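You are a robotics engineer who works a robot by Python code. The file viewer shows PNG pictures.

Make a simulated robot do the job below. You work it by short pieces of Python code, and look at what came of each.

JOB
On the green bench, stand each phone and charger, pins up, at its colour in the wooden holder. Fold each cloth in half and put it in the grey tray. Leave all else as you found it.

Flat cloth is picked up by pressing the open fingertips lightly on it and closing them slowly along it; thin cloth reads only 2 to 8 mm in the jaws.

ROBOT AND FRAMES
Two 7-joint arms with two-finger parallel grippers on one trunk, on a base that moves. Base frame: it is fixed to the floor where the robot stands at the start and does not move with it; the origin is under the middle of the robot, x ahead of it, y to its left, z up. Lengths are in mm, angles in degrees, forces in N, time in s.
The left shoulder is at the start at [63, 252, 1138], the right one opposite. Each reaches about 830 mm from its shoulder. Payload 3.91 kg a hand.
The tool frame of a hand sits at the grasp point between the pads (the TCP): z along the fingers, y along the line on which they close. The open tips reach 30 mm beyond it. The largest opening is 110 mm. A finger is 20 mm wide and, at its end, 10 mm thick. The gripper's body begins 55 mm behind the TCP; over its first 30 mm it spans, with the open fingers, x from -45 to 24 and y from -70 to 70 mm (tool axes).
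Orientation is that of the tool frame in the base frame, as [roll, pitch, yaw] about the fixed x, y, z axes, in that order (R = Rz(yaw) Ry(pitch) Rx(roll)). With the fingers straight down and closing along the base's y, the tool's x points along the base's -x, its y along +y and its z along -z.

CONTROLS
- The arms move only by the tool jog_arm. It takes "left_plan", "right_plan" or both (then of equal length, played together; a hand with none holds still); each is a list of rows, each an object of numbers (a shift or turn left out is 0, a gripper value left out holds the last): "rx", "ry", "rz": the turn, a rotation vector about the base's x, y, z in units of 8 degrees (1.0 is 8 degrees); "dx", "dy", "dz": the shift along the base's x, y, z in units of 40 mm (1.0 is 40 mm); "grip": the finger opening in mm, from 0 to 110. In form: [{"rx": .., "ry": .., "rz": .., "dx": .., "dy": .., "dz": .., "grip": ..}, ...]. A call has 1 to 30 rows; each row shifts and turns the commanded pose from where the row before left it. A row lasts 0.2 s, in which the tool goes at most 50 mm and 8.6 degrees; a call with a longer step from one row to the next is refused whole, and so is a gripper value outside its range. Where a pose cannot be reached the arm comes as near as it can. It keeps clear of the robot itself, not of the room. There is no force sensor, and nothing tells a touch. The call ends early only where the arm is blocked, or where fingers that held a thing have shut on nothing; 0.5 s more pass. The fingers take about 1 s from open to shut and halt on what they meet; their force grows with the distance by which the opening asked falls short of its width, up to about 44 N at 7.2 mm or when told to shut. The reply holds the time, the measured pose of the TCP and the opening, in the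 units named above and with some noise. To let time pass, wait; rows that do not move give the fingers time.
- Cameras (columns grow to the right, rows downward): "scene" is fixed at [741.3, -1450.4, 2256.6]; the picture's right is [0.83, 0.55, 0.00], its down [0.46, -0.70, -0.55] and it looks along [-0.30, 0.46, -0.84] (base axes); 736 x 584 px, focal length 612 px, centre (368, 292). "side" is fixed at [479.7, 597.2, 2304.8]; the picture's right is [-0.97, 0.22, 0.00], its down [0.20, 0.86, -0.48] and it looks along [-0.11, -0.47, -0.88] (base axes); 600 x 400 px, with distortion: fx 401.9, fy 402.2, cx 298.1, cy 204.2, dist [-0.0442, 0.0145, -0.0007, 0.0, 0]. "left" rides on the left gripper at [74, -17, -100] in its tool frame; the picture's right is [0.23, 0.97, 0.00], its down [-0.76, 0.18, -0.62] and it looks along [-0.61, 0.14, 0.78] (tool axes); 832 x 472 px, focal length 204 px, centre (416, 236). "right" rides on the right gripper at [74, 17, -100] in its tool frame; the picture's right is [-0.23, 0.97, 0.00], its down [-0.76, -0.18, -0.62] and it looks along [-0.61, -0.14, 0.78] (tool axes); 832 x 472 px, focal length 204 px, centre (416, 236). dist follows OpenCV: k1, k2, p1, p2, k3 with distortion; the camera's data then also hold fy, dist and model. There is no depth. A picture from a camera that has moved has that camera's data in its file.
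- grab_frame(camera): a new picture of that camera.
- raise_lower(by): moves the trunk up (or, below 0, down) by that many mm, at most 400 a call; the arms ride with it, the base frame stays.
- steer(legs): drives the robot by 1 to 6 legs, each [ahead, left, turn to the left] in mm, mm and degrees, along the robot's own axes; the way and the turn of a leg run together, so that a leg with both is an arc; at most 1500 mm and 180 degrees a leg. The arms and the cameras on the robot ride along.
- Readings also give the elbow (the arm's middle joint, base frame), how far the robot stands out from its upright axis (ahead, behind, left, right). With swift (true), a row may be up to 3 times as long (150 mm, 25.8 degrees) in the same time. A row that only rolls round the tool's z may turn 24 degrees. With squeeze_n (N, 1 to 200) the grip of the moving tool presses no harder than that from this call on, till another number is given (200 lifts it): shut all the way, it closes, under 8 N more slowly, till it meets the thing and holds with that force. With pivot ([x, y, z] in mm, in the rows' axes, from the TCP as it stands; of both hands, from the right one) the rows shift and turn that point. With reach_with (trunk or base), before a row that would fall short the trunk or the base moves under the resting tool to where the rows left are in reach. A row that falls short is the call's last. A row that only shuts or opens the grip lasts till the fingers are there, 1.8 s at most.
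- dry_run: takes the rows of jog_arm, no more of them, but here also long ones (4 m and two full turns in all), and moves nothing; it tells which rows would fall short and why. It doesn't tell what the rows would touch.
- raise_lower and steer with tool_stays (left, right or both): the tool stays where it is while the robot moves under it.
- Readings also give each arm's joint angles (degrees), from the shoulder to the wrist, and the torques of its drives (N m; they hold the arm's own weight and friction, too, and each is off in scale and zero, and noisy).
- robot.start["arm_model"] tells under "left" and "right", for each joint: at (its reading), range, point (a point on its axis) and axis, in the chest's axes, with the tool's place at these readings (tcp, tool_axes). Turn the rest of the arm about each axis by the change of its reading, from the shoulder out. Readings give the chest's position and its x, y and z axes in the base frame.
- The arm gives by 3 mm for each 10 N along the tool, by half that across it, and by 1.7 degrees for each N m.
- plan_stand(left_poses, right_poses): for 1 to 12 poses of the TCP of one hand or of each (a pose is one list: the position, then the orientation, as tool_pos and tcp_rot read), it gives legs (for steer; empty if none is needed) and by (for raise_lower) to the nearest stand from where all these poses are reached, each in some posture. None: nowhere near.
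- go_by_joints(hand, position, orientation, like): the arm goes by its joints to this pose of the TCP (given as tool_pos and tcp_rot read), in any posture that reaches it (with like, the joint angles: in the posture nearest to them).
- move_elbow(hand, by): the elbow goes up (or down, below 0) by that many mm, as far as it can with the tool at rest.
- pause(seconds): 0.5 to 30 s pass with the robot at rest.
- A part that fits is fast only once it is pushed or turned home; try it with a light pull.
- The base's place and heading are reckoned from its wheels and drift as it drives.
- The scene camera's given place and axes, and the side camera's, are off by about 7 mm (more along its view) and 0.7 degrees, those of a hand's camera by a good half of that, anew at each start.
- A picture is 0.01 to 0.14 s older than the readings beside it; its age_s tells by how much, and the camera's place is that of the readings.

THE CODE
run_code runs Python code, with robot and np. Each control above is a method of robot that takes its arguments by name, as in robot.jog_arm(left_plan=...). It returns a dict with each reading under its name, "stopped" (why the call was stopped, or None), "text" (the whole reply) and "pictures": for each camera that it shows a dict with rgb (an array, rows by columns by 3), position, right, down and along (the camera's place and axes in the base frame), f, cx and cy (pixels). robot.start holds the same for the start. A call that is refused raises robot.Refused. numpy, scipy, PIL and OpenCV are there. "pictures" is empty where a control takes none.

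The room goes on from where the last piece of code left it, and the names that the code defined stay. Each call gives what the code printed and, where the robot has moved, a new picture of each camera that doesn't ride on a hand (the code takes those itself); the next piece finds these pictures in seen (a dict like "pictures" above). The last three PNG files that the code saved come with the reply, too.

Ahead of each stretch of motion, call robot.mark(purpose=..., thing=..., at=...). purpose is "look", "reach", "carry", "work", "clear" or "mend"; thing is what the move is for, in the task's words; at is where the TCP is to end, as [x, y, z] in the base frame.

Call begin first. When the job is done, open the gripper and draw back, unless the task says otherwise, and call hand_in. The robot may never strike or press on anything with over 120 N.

Request:
begin()

```text
The code runs in /workdir/runs/start0.
time_s: 0.0
left_tool_pos: [386.0, 371.7, 1003.4]
left_tcp_rot: [-179.9, 0.0, -180.0]
left_gripper_width: 109.9
left_joint angles: [5.4, 115.2, 19.9, 125.1, 107.9, -74.1, 41.6]
left_joint torques: [8.37, 10.86, 6.56, -2.51, -0.03, 0.0, 0.02]
left_elbow: [144.9, 549.1, 1268.7]
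right_tool_pos: [364.7, -31.3, 1028.5]
right_tcp_rot: [-179.6, 0.0, 179.8]
right_gripper_width: 109.9
right_joint angles: [116.6, 18.3, -75.1, 117.7, -83.0, 103.5, -79.5]
right_joint torques: [16.11, -0.08, 9.47, -1.04, 0.03, -0.17, -0.1]
right_elbow: [389.0, -328.9, 1145.1]
trunk travel left (down, up): [-401.0, 113.0]
robot x, y, heading: [0.7, -0.3, 0.1]
stands out: [450.0, 290.0, 630.0, 390.0]
chest position: [45.6, -0.0, 1147.0]
chest axes: [[0.8936, 0.0, -0.4489], [0.0, 1.0, 0.0], [0.4489, 0.0, 0.8936]]
at 0 s; pictures: scene, side
```

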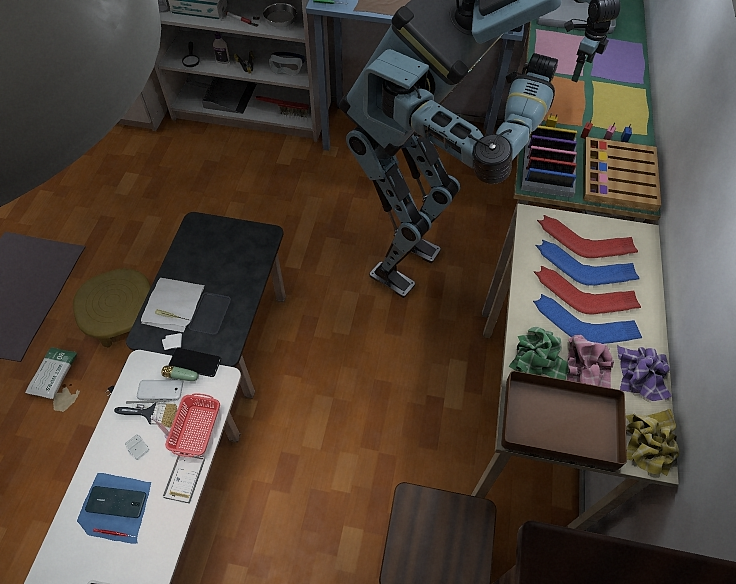

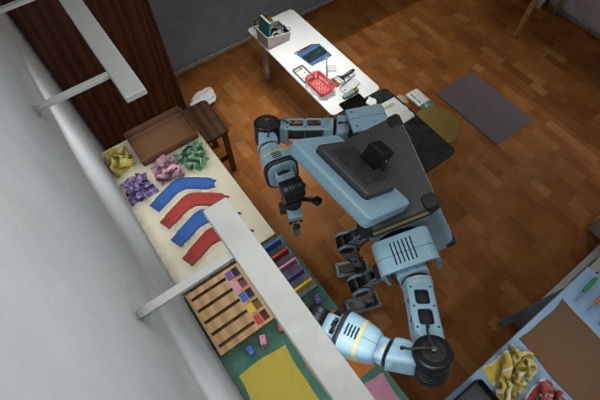

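```python
from PIL import Image
import cv2, json
print(robot.start.keys())
print(robot.start['arm_model'])
P={}
for c in ['scene','side','left','right']:
    r=robot.grab_frame(camera=c)
    P[c]=r['pictures'][c]
    print(c,{k:v for k,v in P[c].items() if k!='rgb'})
def sv(name,img,box=None,s=1):
    if box: img=img[box[1]:box[3],box[0]:box[2]]
    im=Image.fromarray(np.ascontiguousarray(img))
    if s!=1: im=im.resize((int(im.width*s),int(im.height*s)),Image.LANCZOS)
    im.save(name)
sv('a.png',P['scene']['rgb'],(490,0,700,240),5)
sv('l.png',P['left']['rgb'],None,2)
sv('r.png',P['right']['rgb'],None,2)
```

```text
dict_keys(['stopped', 'text', 'time_s', 'left_tool_pos', 'left_tcp_rot', 'left_gripper_width', 'left_joint angles', 'left_joint torques', 'left_elbow', 'right_tool_pos', 'right_tcp_rot', 'right_gripper_width', 'right_joint angles', 'right_joint torques', 'right_elbow', 'trunk travel left (down, up)', 'robot x, y, heading', 'stands out', 'chest position', 'chest axes', 'pictures', 'arm_model'])
{'left': {'at': [5.4, 115.25, 19.91, 125.12, 107.87, -74.14, 41.57], 'range': [[-66.0, 170.0], [-23.0, 147.0], [-147.0, 147.0], [2.0, 144.0], [-164.0, 164.0], [-115.0, 115.0], [-172.0, 172.0]], 'point': [[20.0, 182.0, 0.0], [20.0, 252.0, 0.0], [16.0, 342.3, 42.4], [33.9, 548.7, 153.2], [123.7, 505.5, 178.2], [283.5, 372.0, 194.7], [308.2, 371.9, 145.5]], 'axis': [[0.0, -1.0, 0.0], [0.9956, 0.0, 0.0941], [0.0401, -0.9045, -0.4246], [0.4191, 0.401, -0.8146], [-0.765, 0.6391, -0.079], [-0.594, -0.7477, -0.2969], [-0.4484, 0.0012, 0.8939]], 'slides': [False, False, False, False, False, False, False], 'tcp': [368.7, 371.8, 24.8], 'tool_axes': [[-0.8939, 0.0007, -0.4484], [0.0012, 1.0, -0.0008], [0.4484, -0.0012, -0.8939]]}, 'right': {'at': [116.57, 18.26, -75.12, 117.73, -83.02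, 103.52, -79.54], 'range': [[-66.0, 170.0], [-23.0, 147.0], [-147.0, 147.0], [2.0, 144.0], [-164.0, 164.0], [-115.0, 115.0], [-172.0, 172.0]], 'point': [[20.0, -182.0, 0.0], [20.0, -252.0, 0.0], [104.8, -283.3, 42.4], [307.4, -328.7, 152.3], [306.8, -230.1, 181.0], [253.1, -29.9, 207.2], [277.8, -30.2, 158.1]], 'axis': [[0.0, -1.0, 0.0], [0.4472, 0.0, -0.8944], [0.8494, -0.3133, 0.4247], [-0.5042, -0.2439, 0.8284], [-0.2572, 0.9582, 0.1255], [-0.8796, -0.1783, -0.4412], [0.4494, -0.0064, -0.8933]], 'slides': [False, False, False, False, False, False, False], 'tcp': [338.5, -31.1, 37.5], 'tool_axes': [[-0.8933, 0.0033, -0.4494], [0.0058, 1.0, -0.0042], [0.4494, -0.0064, -0.8933]]}}
scene {'position': array([  741.3, -1450.4,  2256.6]), 'right': array([0.8327, 0.5537, 0.    ]), 'down': array([ 0.4637, -0.6974, -0.5464]), 'along': array([-0.3025,  0.455 , -0.8375]), 'f': 612.1, 'cx': 368.0, 'cy': 292.0, 'age_s': 0.121}
side {'position': array([ 479.7,  597.2, 2304.8]), 'right': array([-0.9744,  0.2248,  0.    ]), 'down': array([ 0.1973,  0.8552, -0.4793]), 'along': array([-0.1077, -0.4671, -0.8776]), 'f': 401.9, 'cx': 298.1, 'cy': 204.2, 'fy': 402.2, 'dist': array([-0.0442,  0.0145, -0.0007,  0.    ,  0.    ]), 'model': 'radial', 'age_s': 0.098}
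left {'position': array([ 313.1,  354.3, 1103.6]), 'right': array([-0.225 ,  0.9744, -0.001 ]), 'down': array([0.763 , 0.1768, 0.6217]), 'along': array([ 0.6059,  0.1391, -0.7832]), 'f': 203.6, 'cx': 416.0, 'cy': 236.0, 'age_s': 0.121}
right {'position': array([ 290.9,  -12.6, 1128.9]), 'right': array([ 0.2318,  0.9728, -0.0064]), 'down': array([ 0.761 , -0.1773,  0.624 ]), 'along': array([ 0.6059, -0.1496, -0.7813]), 'f': 203.6, 'cx': 416.0, 'cy': 236.0, 'age_s': 0.105}
at 0 s; pictures: a.png, l.png, r.png
```

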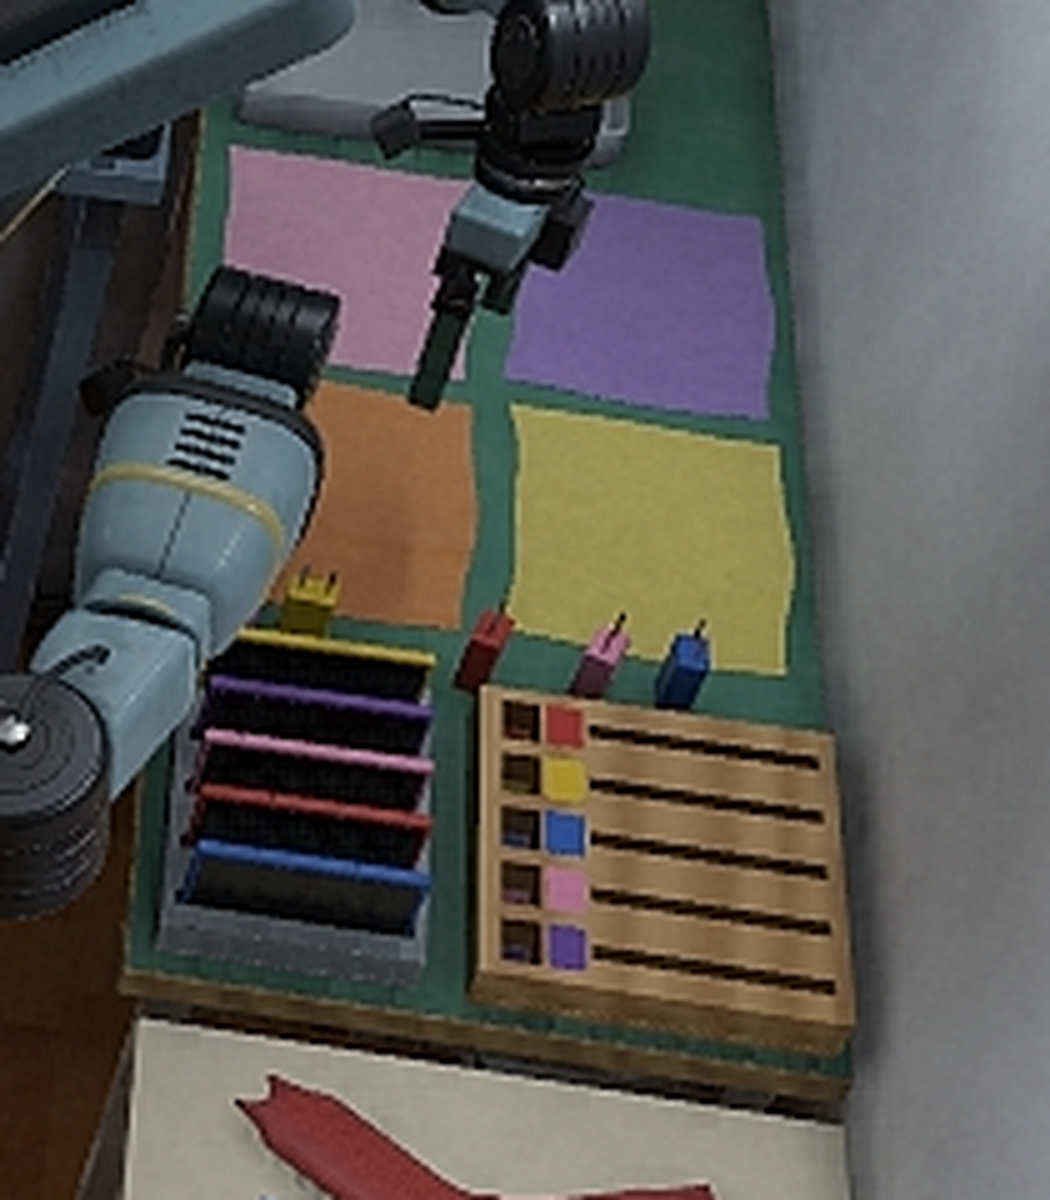

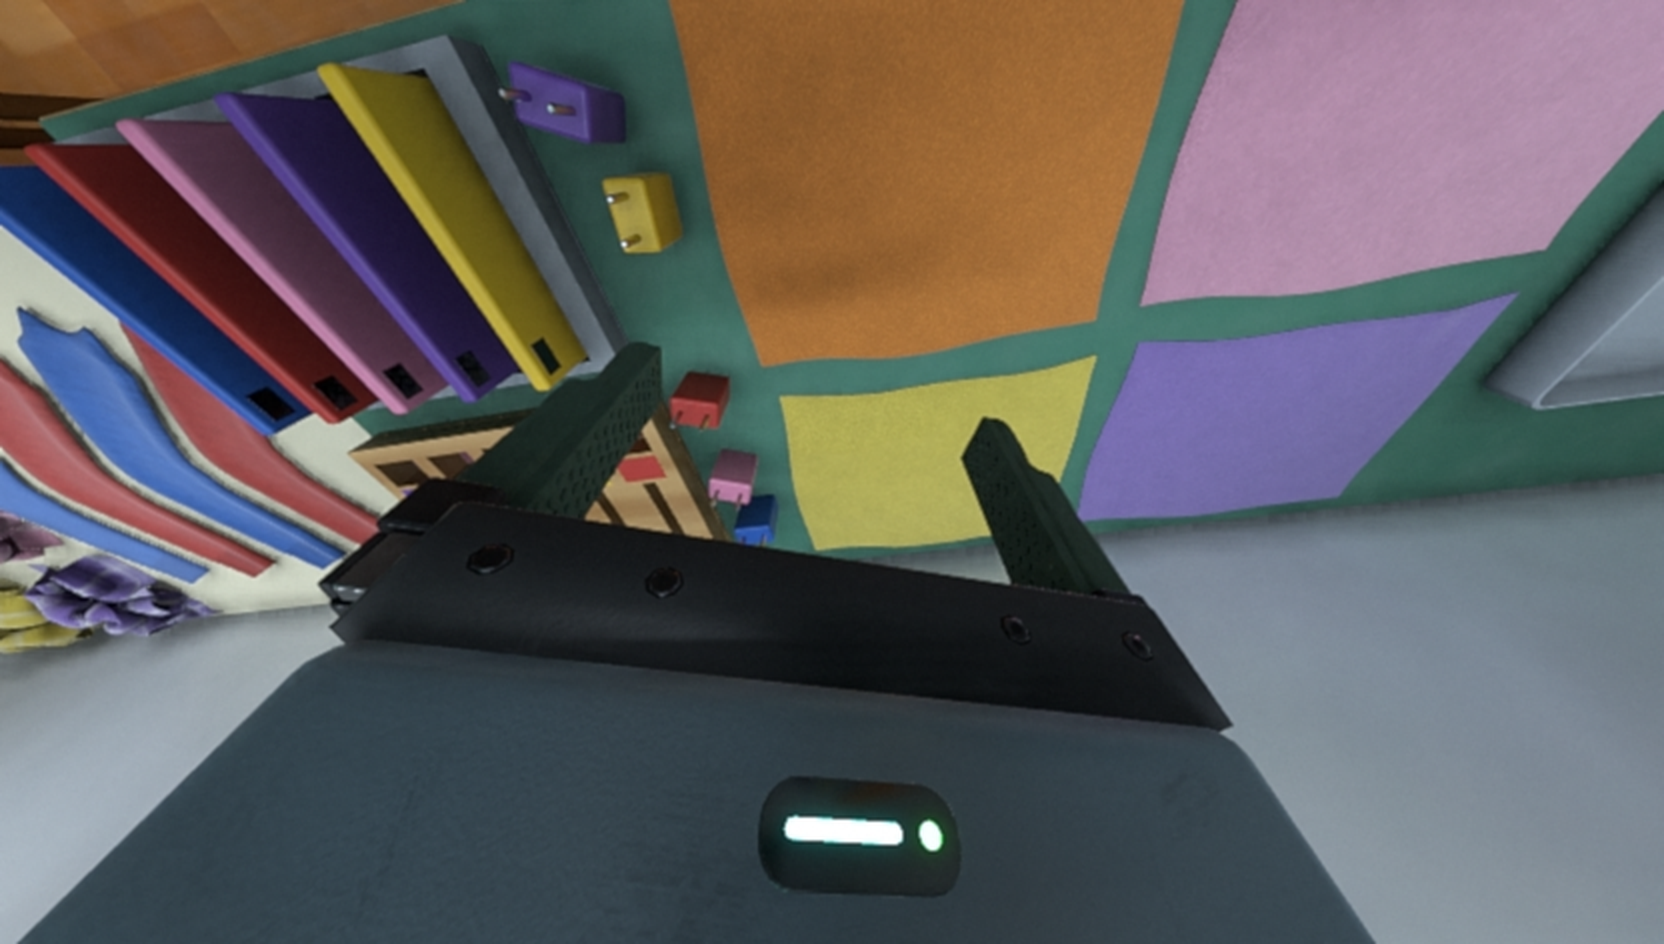

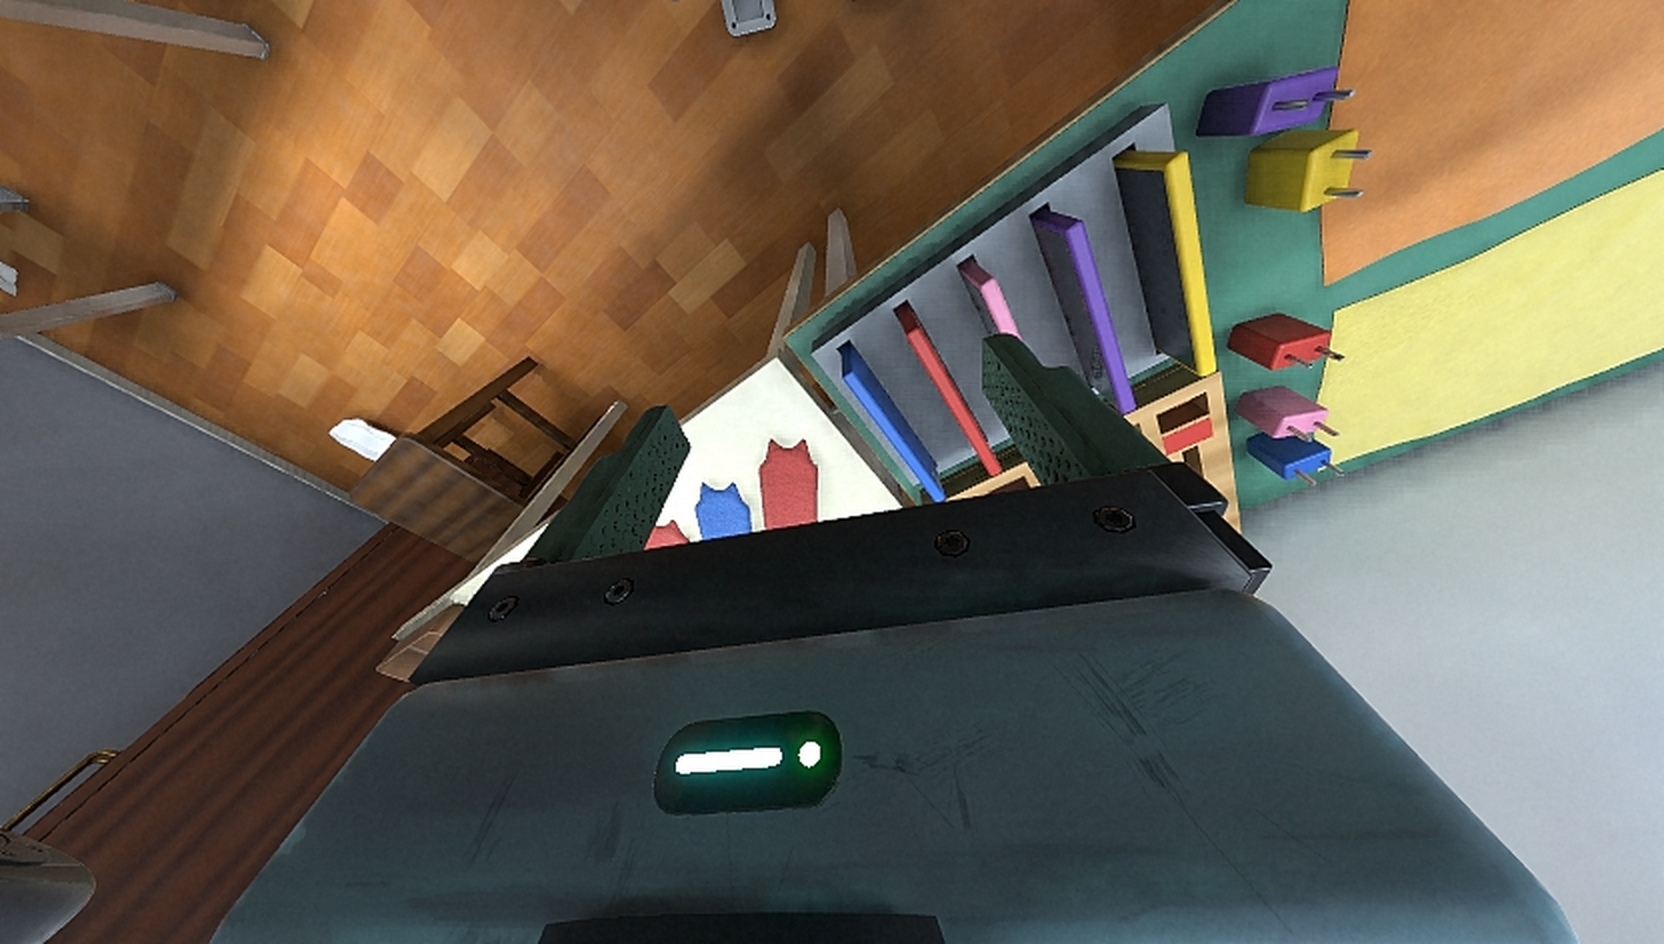

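```python
from scipy.spatial.transform import Rotation as Rot
from scipy.optimize import least_squares
np.set_printoptions(precision=1,suppress=True,linewidth=160)
def camR(c): 
    R=np.array([c['right'],c['down'],c['along']],float)
    u,s,vt=np.linalg.svd(R); return u@vt
def proj(c,X):
    X=np.asarray(X,float); p=(X-np.array(c['position']))@camR(c).T
    x=p[...,0]/p[...,2]; y=p[...,1]/p[...,2]
    if 'dist' in c:
        k1,k2,p1,p2,k3=c['dist']; r2=x*x+y*y; d=1+k1*r2+k2*r2**2+k3*r2**3
        x,y=x*d+2*p1*x*y+p2*(r2+2*x*x), y*d+p1*(r2+2*y*y)+2*p2*x*y
    return np.stack([c['cx']+c['f']*x,c['cy']+c.get('fy',c['f'])*y],-1)
def ray(c,uv):
    x=(uv[0]-c['cx'])/c['f']; y=(uv[1]-c['cy'])/c.get('fy',c['f'])
    if 'dist' in c:
        x,y=cv2.undistortPoints(np.array([[[x,y]]],float),np.eye(3),np.array(c['dist'],float))[0,0]
    d=np.array([x,y,1.])@camR(c); return d/np.linalg.norm(d)
def onz(c,uv,z):
    d=ray(c,uv); p=np.array(c['position']); return p+d*(z-p[2])/d[2]
def tri(obs):
    A=np.zeros((3,3));b=np.zeros(3)
    for c,uv in obs:
        d=ray(c,uv);M=np.eye(3)-np.outer(d,d);A+=M;b+=M@np.array(c['position'])
    X=np.linalg.solve(A,b)
    return X,[np.round(proj(c,X)-np.array(uv),1) for c,uv in obs]
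S=lambda u,v:(490+u/5,v/5)
H=lambda u,v:(u/2,v/2)
pts={'orange_fr':[(P['scene'],S(459,627)),(P['left'],H(762,366)),(P['right'],H(1326,286))],
'yellow_nr':[(P['left'],H(780,396)),(P['right'],H(1335,311)),(P['scene'],S(507,630))],
'orange_fl':[(P['scene'],S(472,405)),(P['left'],H(1097,320))],
'yellow_nl':[(P['scene'],S(511,404)),(P['left'],H(1096,356))],
'purple_nr':[(P['scene'],S(505,375)),(P['left'],H(1138,344))],
'yellow_fr':[(P['scene'],S(785,675)),(P['left'],H(815,550))],
'yph_near':[(P['left'],H(324,68)),(P['right'],H(1180,153))],
'yph_far':[(P['left'],H(541,390)),(P['right'],H(1207,375)),(P['scene'],S(433,660))],
'puph_near':[(P['left'],H(222,97)),(P['right'],H(1075,223)),(P['scene'],S(212,680))],
'holder_nl':[(P['right'],H(1219,372)),(P['scene'],S(481,686))],
'holder_nr':[(P['left'],H(351,453)),(P['scene'],S(476,972))],
'rack_nl':[(P['left'],H(449,37)),(P['right'],H(1165,104))],
'bench_nr':[(P['left'],H(41,119)),(P['right'],H(783,338)),(P['scene'],S(123,972))],
}
for k,v in pts.items(): print(k,*tri(v))
sv('a.png',P['side']['rgb'],(170,210,420,400),5)
sv('b.png',P['scene']['rgb'],(500,0,680,70),7)
```

```text
orange_fr [453.9 327.9 799.1] [array([ 1.7, -0.3]), array([-1.3, -2.1]), array([ 0.3, -1.7])]
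yellow_nr [479.7 346.7 795.8] [array([-0.6, -1.2]), array([-0.6, -0.6]), array([ 1. , -0.4])]
orange_fl [363.9 570.8 787.8] [array([ 1.2, -0.4]), array([-0.5, -2.8])]
yellow_nl [388.2 583.9 791.5] [array([ 1.3, -0.6]), array([-1. , -2.8])]
purple_nr [372.1 607.3 794.9] [array([ 1.1, -0.6]), array([-0.9, -2.5])]
yellow_fr [656.2 411.2 798.1] [array([ 1.5, -1.1]), array([-1.1, -2.3])]
yph_near [333.2 150.4 875.6] [array([-0.4, -1.7]), array([-0.3,  1.3])]
yph_far [465.4 202.1 871.5] [array([-1.3, -3.2]), array([-1.5, -0.3]), array([ 1.6, -0.6])]
puph_near [352.  102.7 872.7] [array([ 0.1, -2.8]), array([-3. ,  0.6]), array([ 0.9, -0.6])]
holder_nl [491.  242.6 831.5] [array([-2.1, -0.7]), array([ 0.6, -0.7])]
holder_nr [591.5   6.7 827.2] [array([-1.9, -3.1]), array([ 1.9, -0.3])]
rack_nl [314.3 168.5 825.5] [array([0.2, 1.1]), array([ 0.2, -0.9])]
bench_nr [399.8 -86.3 796.2] [array([ 1.9, -1.6]), array([-2.3, -0.5]), array([ 1.4, -0.4])]
at 0 s; pictures: a.png, b.png
```

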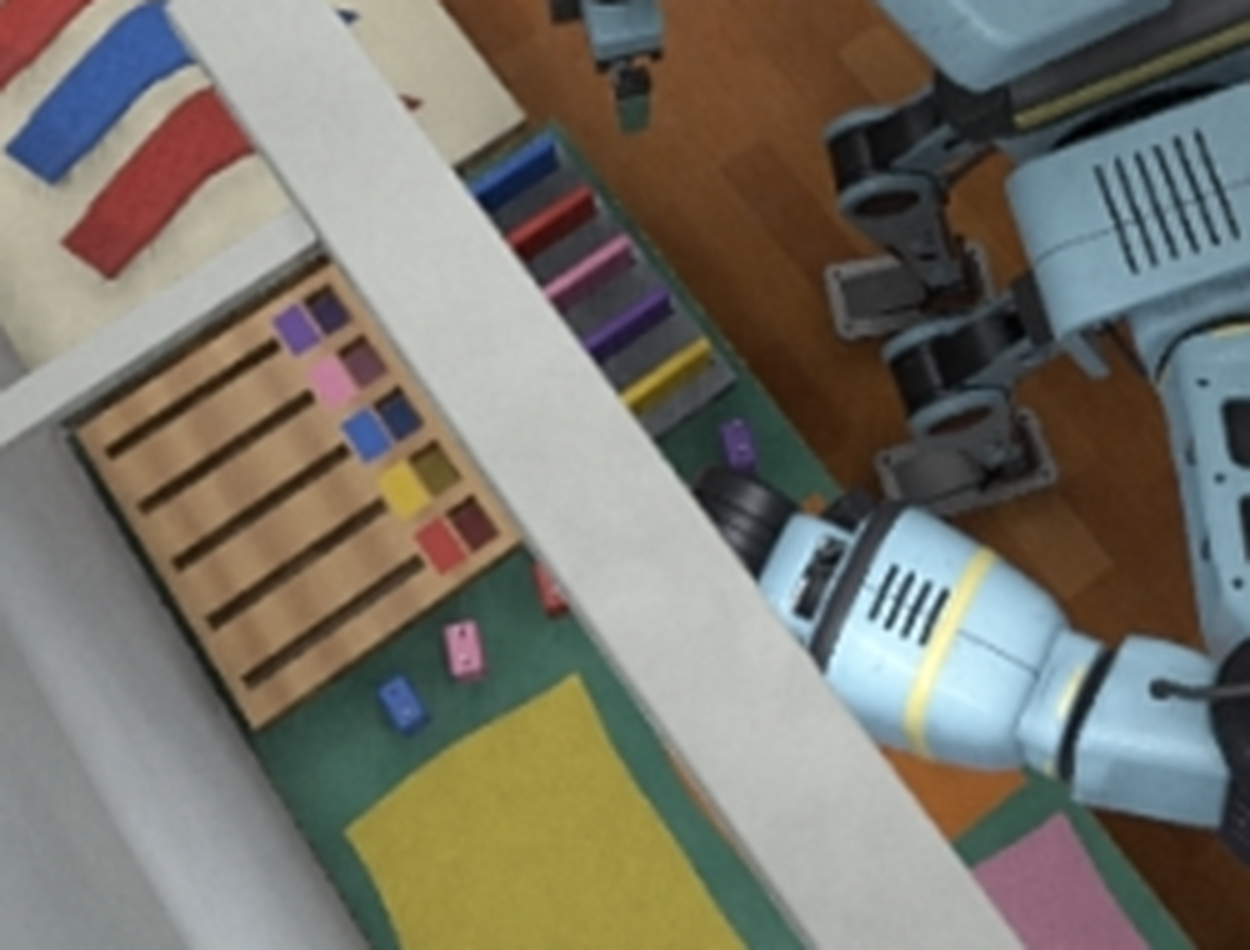

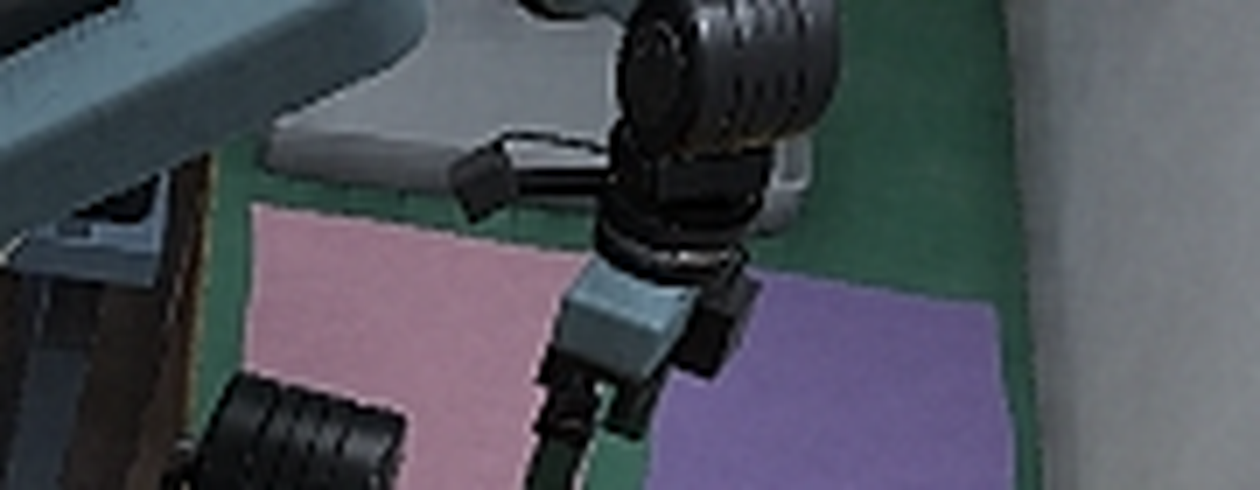

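```python
TH=np.radians(21.5)
def Rz(a): return Rot.from_euler('z',a,degrees=True).as_matrix()
RB=Rz(21.5)
def b2w(p): return np.asarray(p,float)@RB.T
def w2b(p): return np.asarray(p,float)@RB
from PIL import ImageDraw
def ortho(c,z,ur,vr,s=2,grid=50,name=None):
    # picture: up = +u, left = +v
    us=np.arange(ur[1],ur[0],-1/s); vs=np.arange(vr[1],vr[0],-1/s)
    U,V=np.meshgrid(us,vs,indexing='ij')
    X=b2w(np.stack([U,V,np.full_like(U,z)],-1))
    uv=proj(c,X).astype(np.float32)
    dep=(X-np.array(c['position']))@camR(c)[2]
    uv[dep<=0]=-100
    im=cv2.remap(c['rgb'],uv[...,0]-.5,uv[...,1]-.5,cv2.INTER_CUBIC)
    im=Image.fromarray(im); d=ImageDraw.Draw(im,'RGBA')
    if grid:
        for u in np.arange(np.ceil(ur[0]/grid)*grid,ur[1],grid):
            y=(ur[1]-u)*s; d.line([(0,y),(im.width,y)],fill=(255,255,255,70)); d.text((2,y),str(int(u)),fill=(255,255,0,255))
        for v in np.arange(np.ceil(vr[0]/grid)*grid,vr[1],grid):
            x=(vr[1]-v)*s; d.line([(x,0),(x,im.height)],fill=(255,255,255,70)); d.text((x+2,2),str(int(v)),fill=(255,255,0,255))
    if name: im.save(name)
    return im
for k,v in pts.items(): print(k,w2b(tri(v)[0]))
ortho(P['scene'],796,(280,880),(-300,1100),1.2,name='a.png')
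ortho(P['left'],796,(280,880),(-300,1100),1.2,name='b.png')
ortho(P['side'],796,(280,880),(-300,1100),1.2,name='c.png')
```

```text
orange_fr [542.4 138.7 799.1]
yellow_nr [573.4 146.8 795.8]
orange_fl [547.7 397.7 787.8]
yellow_nl [575.1 401.  791.5]
purple_nr [568.8 428.7 794.9]
yellow_fr [761.3 142.1 798.1]
yph_near [365.1  17.8 875.6]
yph_far [507.1  17.5 871.5]
puph_near [365.1 -33.5 872.7]
holder_nl [545.8  45.8 831.5]
holder_nr [ 552.8 -210.6  827.2]
rack_nl [354.2  41.6 825.5]
bench_nr [ 340.3 -226.8  796.2]
at 0 s; pictures: a.png, b.png, c.png
```

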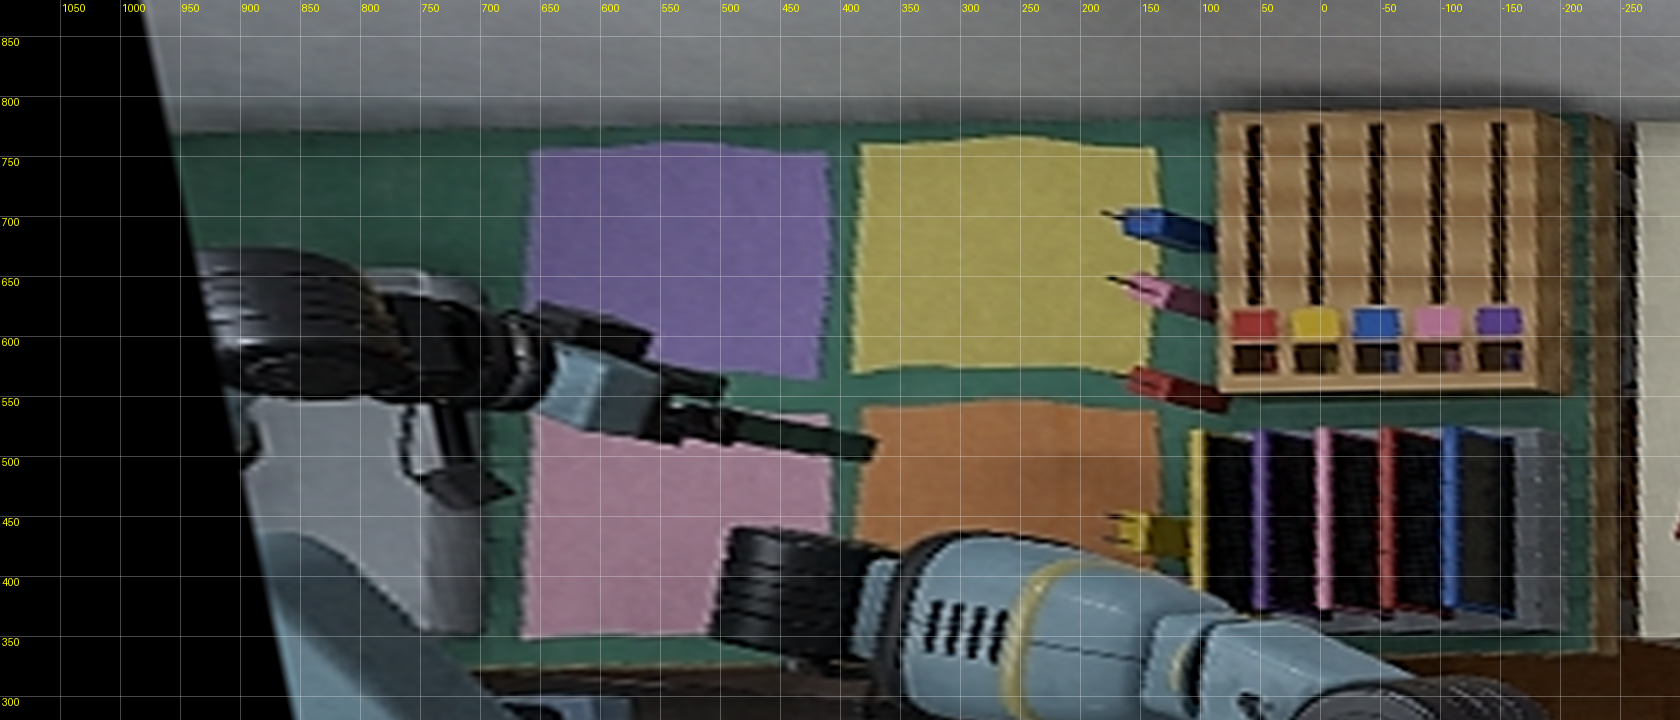

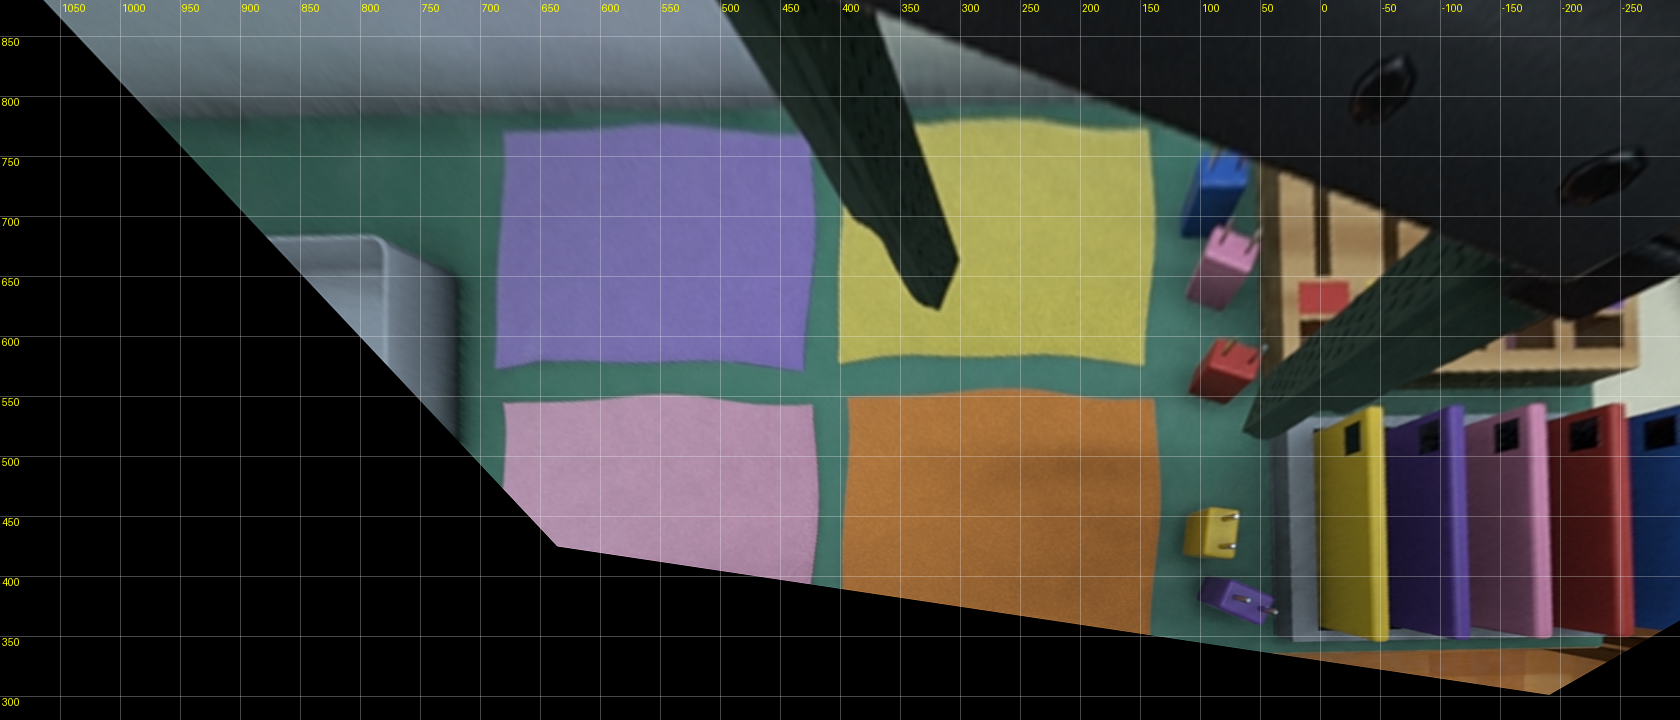

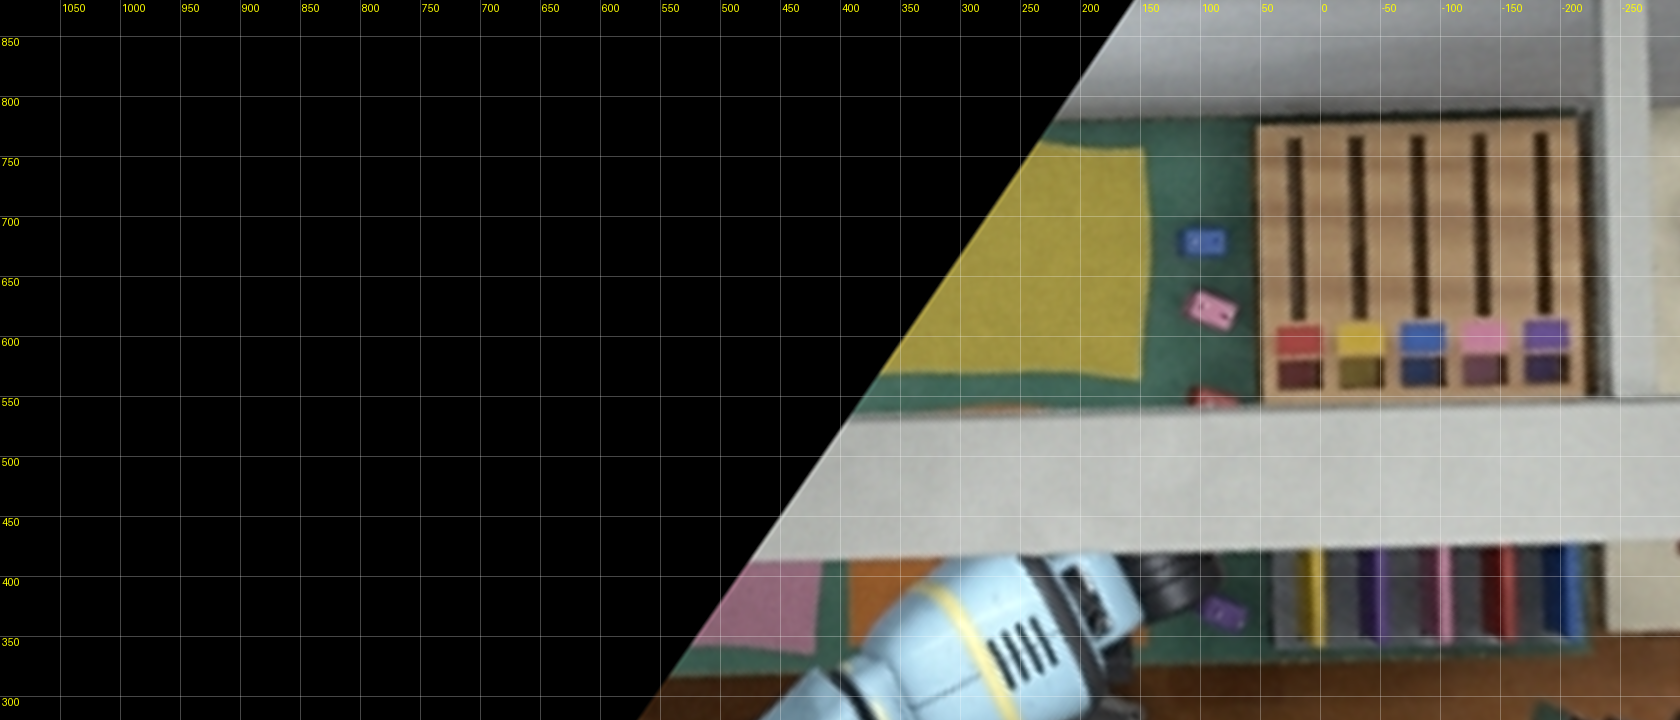

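```python
def grab(cam,n=4):
    ims=[];pos=[];Rs=[];rd=[]
    for i in range(n):
        r=robot.grab_frame(camera=cam); c=r['pictures'][cam]; ims.append(c['rgb'].astype(np.float32)); pos.append(c['position']); Rs.append(camR(c)); rd.append(r)
    c=dict(c); c['rgb']=np.clip(np.mean(ims,0)+.5,0,255).astype(np.uint8); c['position']=np.mean(pos,0)
    u,s,vt=np.linalg.svd(np.mean(Rs,0)); R=u@vt; c['right'],c['down'],c['along']=R
    c['name']=cam
    if cam in('left','right') and cam+'_tool_pos' in r:
        c['tp']=np.mean([x[cam+'_tool_pos'] for x in rd],0)
        c['tR']=Rot.from_euler('xyz',[x[cam+'_tcp_rot'] for x in rd],degrees=True).mean().as_matrix()
        c['w']=np.mean([x[cam+'_gripper_width'] for x in rd])
    return c
r=robot.grab_frame(camera='left'); print(r.keys()); print(r['text'])
P={c:grab(c,6) for c in ['scene','side','left','right']}
def zoom(name,c,box,s,gam=1.0,step=10):
    img=c['rgb'] if isinstance(c,dict) else c
    img=(255*(img/255.)**gam).astype(np.uint8)
    im=Image.fromarray(np.ascontiguousarray(img[box[1]:box[3],box[0]:box[2]])).resize((int((box[2]-box[0])*s),int((box[3]-box[1])*s)),Image.BICUBIC)
    d=ImageDraw.Draw(im,'RGBA')
    for x in range(int(np.ceil(box[0]/step)*step),box[2],step):
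        d.line([((x-box[0])*s,0),((x-box[0])*s,8)],fill=(255,255,0,255)); d.text(((x-box[0])*s+2,8),str(x),fill=(255,255,0,255))
    for y in range(int(np.ceil(box[1]/step)*step),box[3],step):
        d.line([(0,(y-box[1])*s),(8,(y-box[1])*s)],fill=(255,255,0,255)); d.text((10,(y-box[1])*s-4),str(y),fill=(255,255,0,255))
    if name: im.save(name)
    return im
zoom('a.png',P['right'],(520,20,700,260),6,.8)
zoom('b.png',P['left'],(220,10,400,280),5,.8)
zoom('c.png',P['scene'],(575,115,670,220),12,.8)
```

```text
dict_keys(['stopped', 'text', 'taken', 'pictures'])
taken
at 0 s; pictures: a.png, b.png, c.png
```

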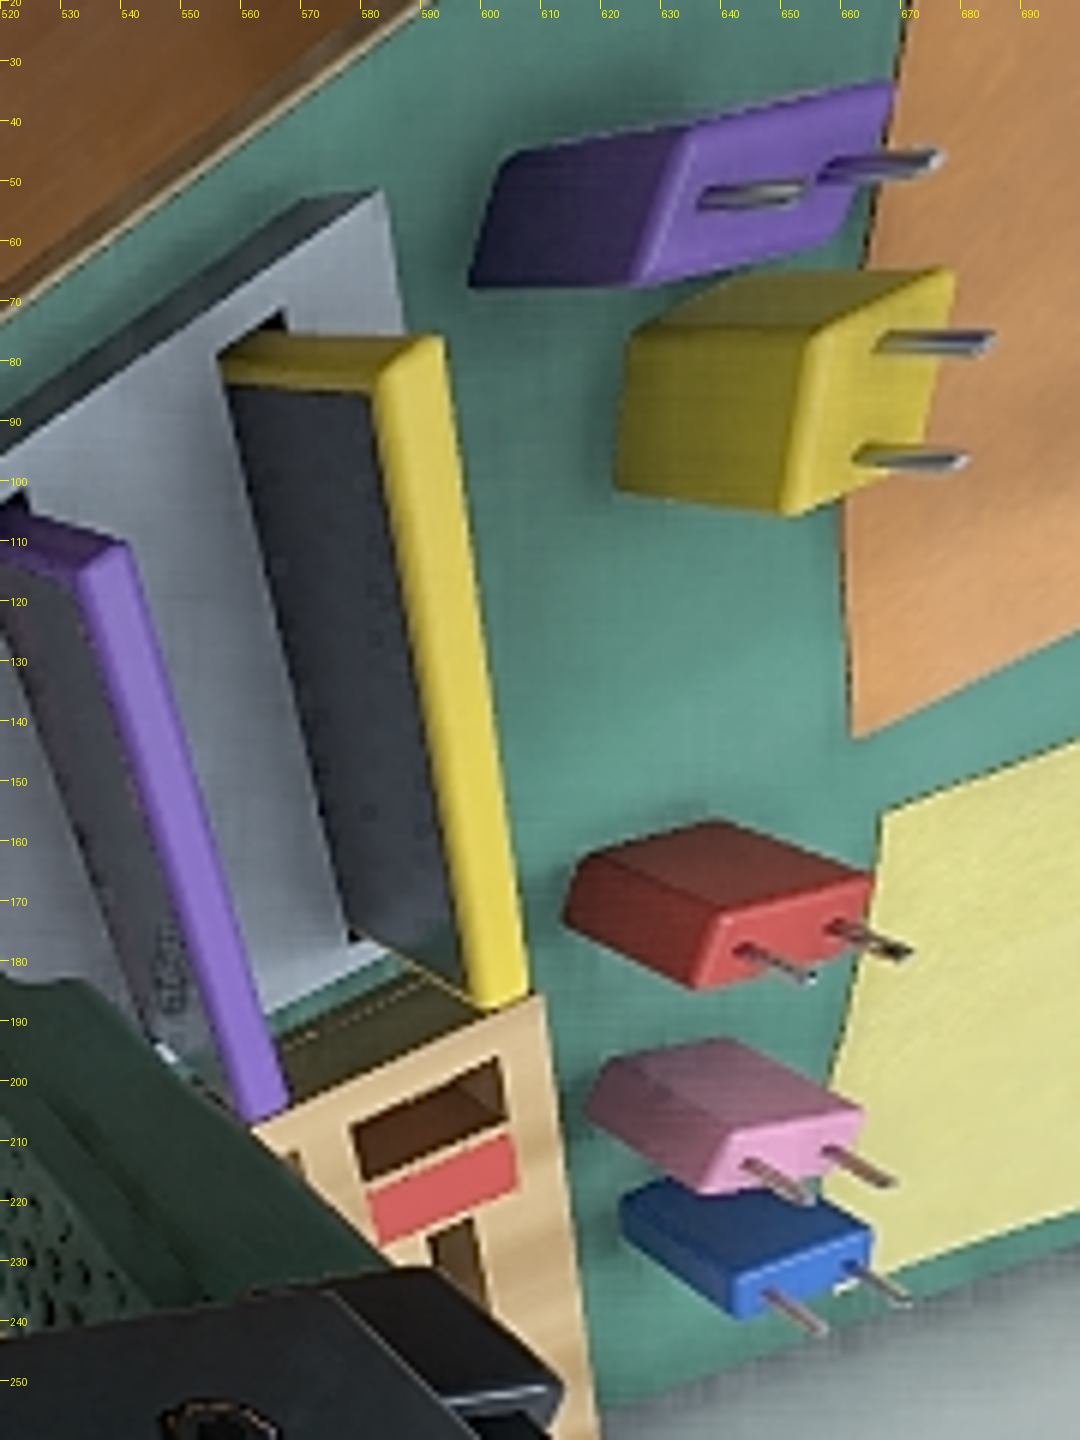

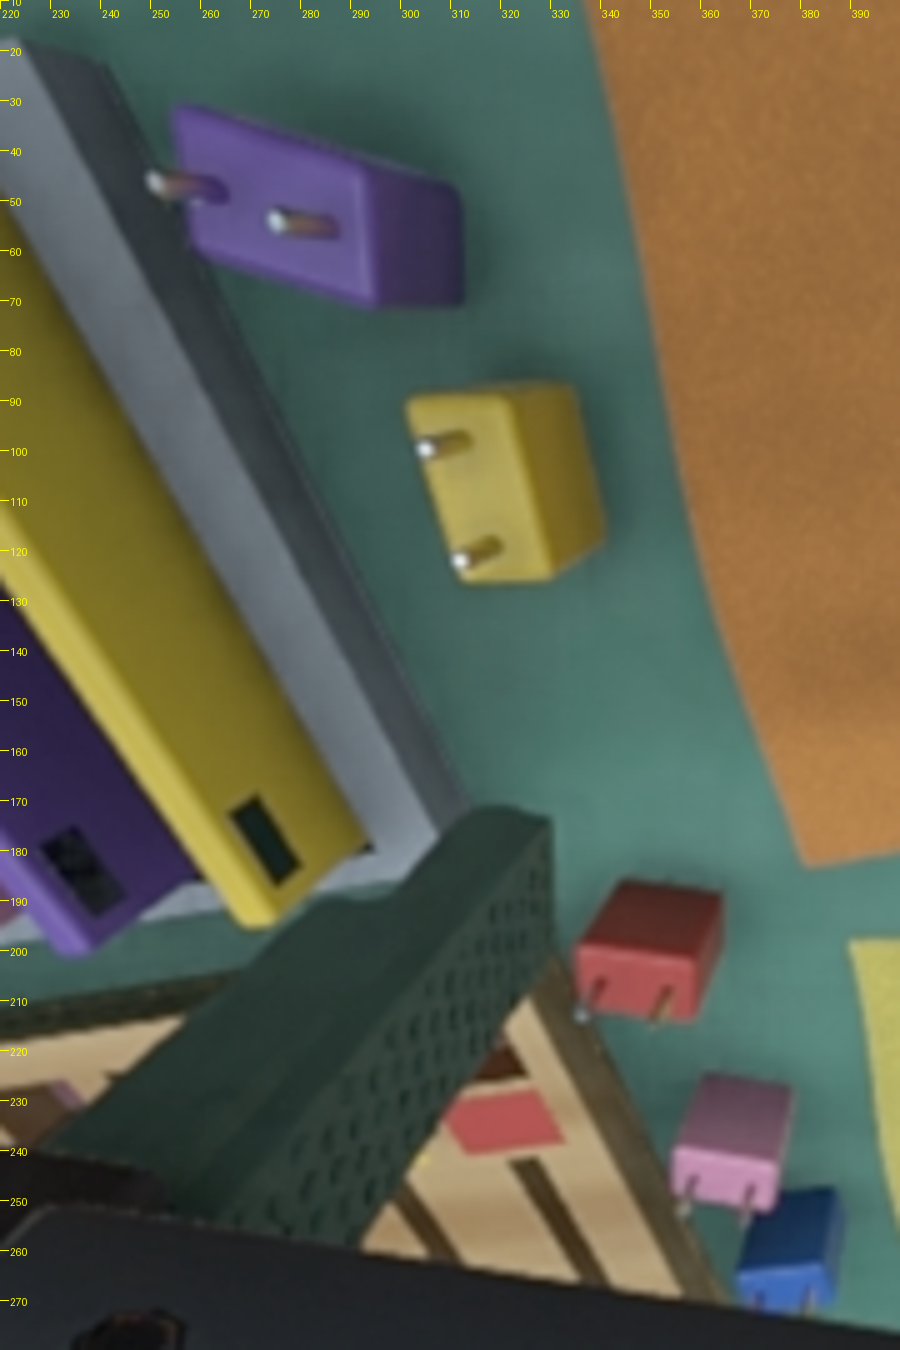

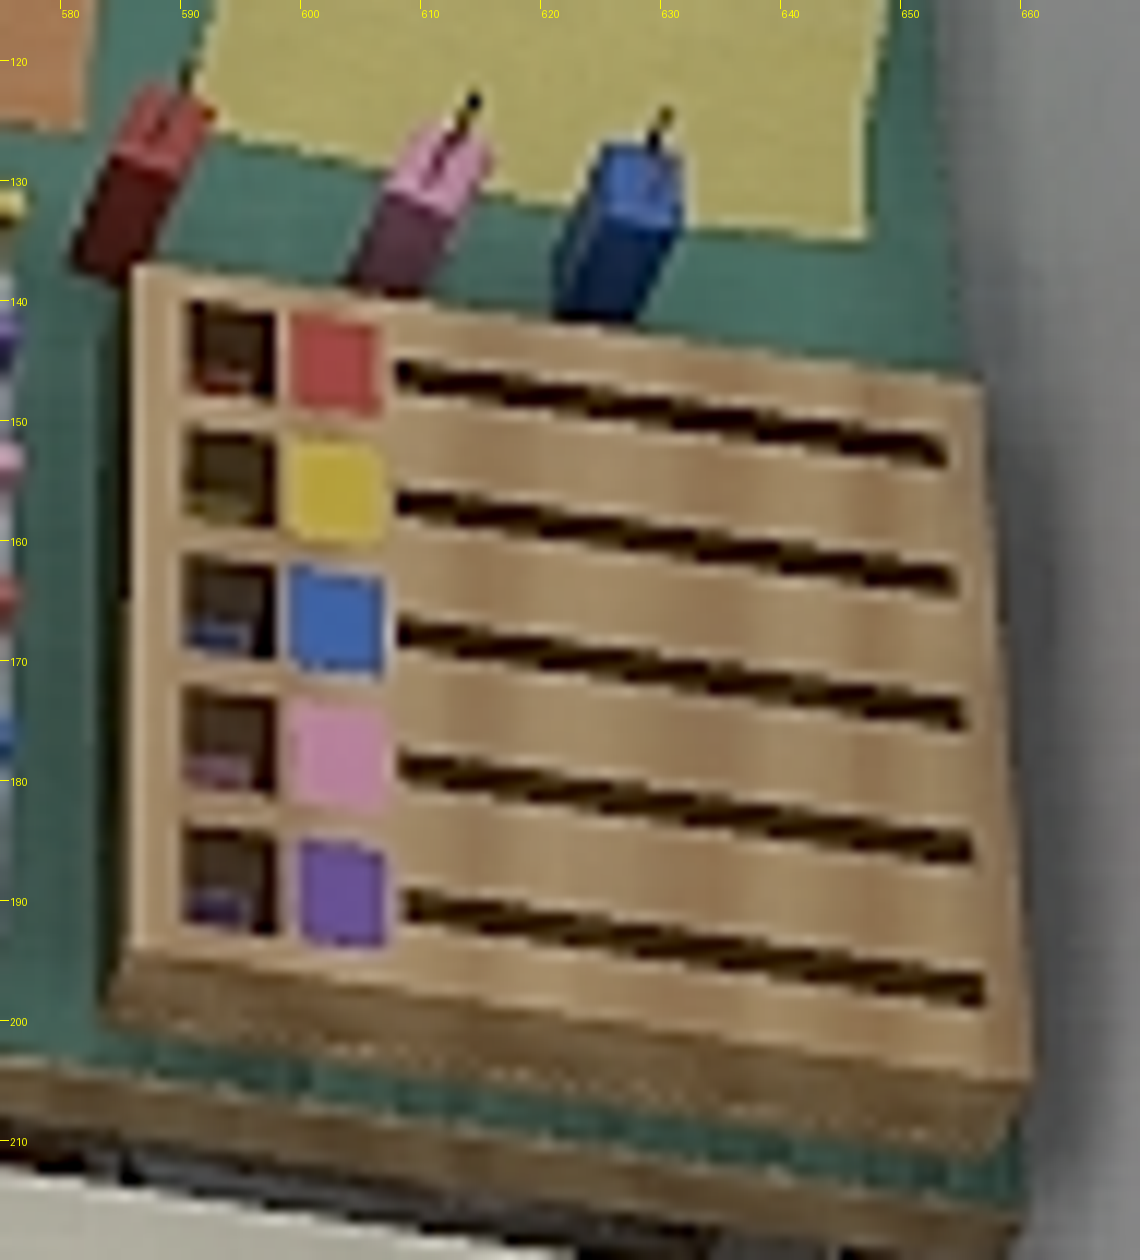

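```python
zoom('a.png',P['right'],(380,40,620,270),6,.8)
zoom('b.png',P['left'],(0,0,250,260),5,.8)
zoom('c.png',P['side'],(178,255,285,362),12,.8)
for c in ['left','right']:
    R=Rot.from_euler('xyz',robot.start[c+'_tcp_rot'],degrees=True).as_matrix()
    print((P[c]['position']-robot.start[c+'_tool_pos'])@R); print(np.round(camR(P[c])@R,4).tolist())
    print(P[c]['position'])
```

```text
[  72.9  -17.6 -100.2]
[[0.225, 0.9744, -0.0007], [-0.763, 0.1757, -0.622], [-0.6059, 0.1405, 0.783]]
[ 313.1  354.3 1103.6]
[  73.9   17.7 -100.5]
[[-0.2284, 0.9736, -0.0004], [-0.7616, -0.179, -0.6228], [-0.6064, -0.142, 0.7824]]
[ 290.9  -12.6 1128.9]
at 0 s; pictures: a.png, b.png, c.png
```

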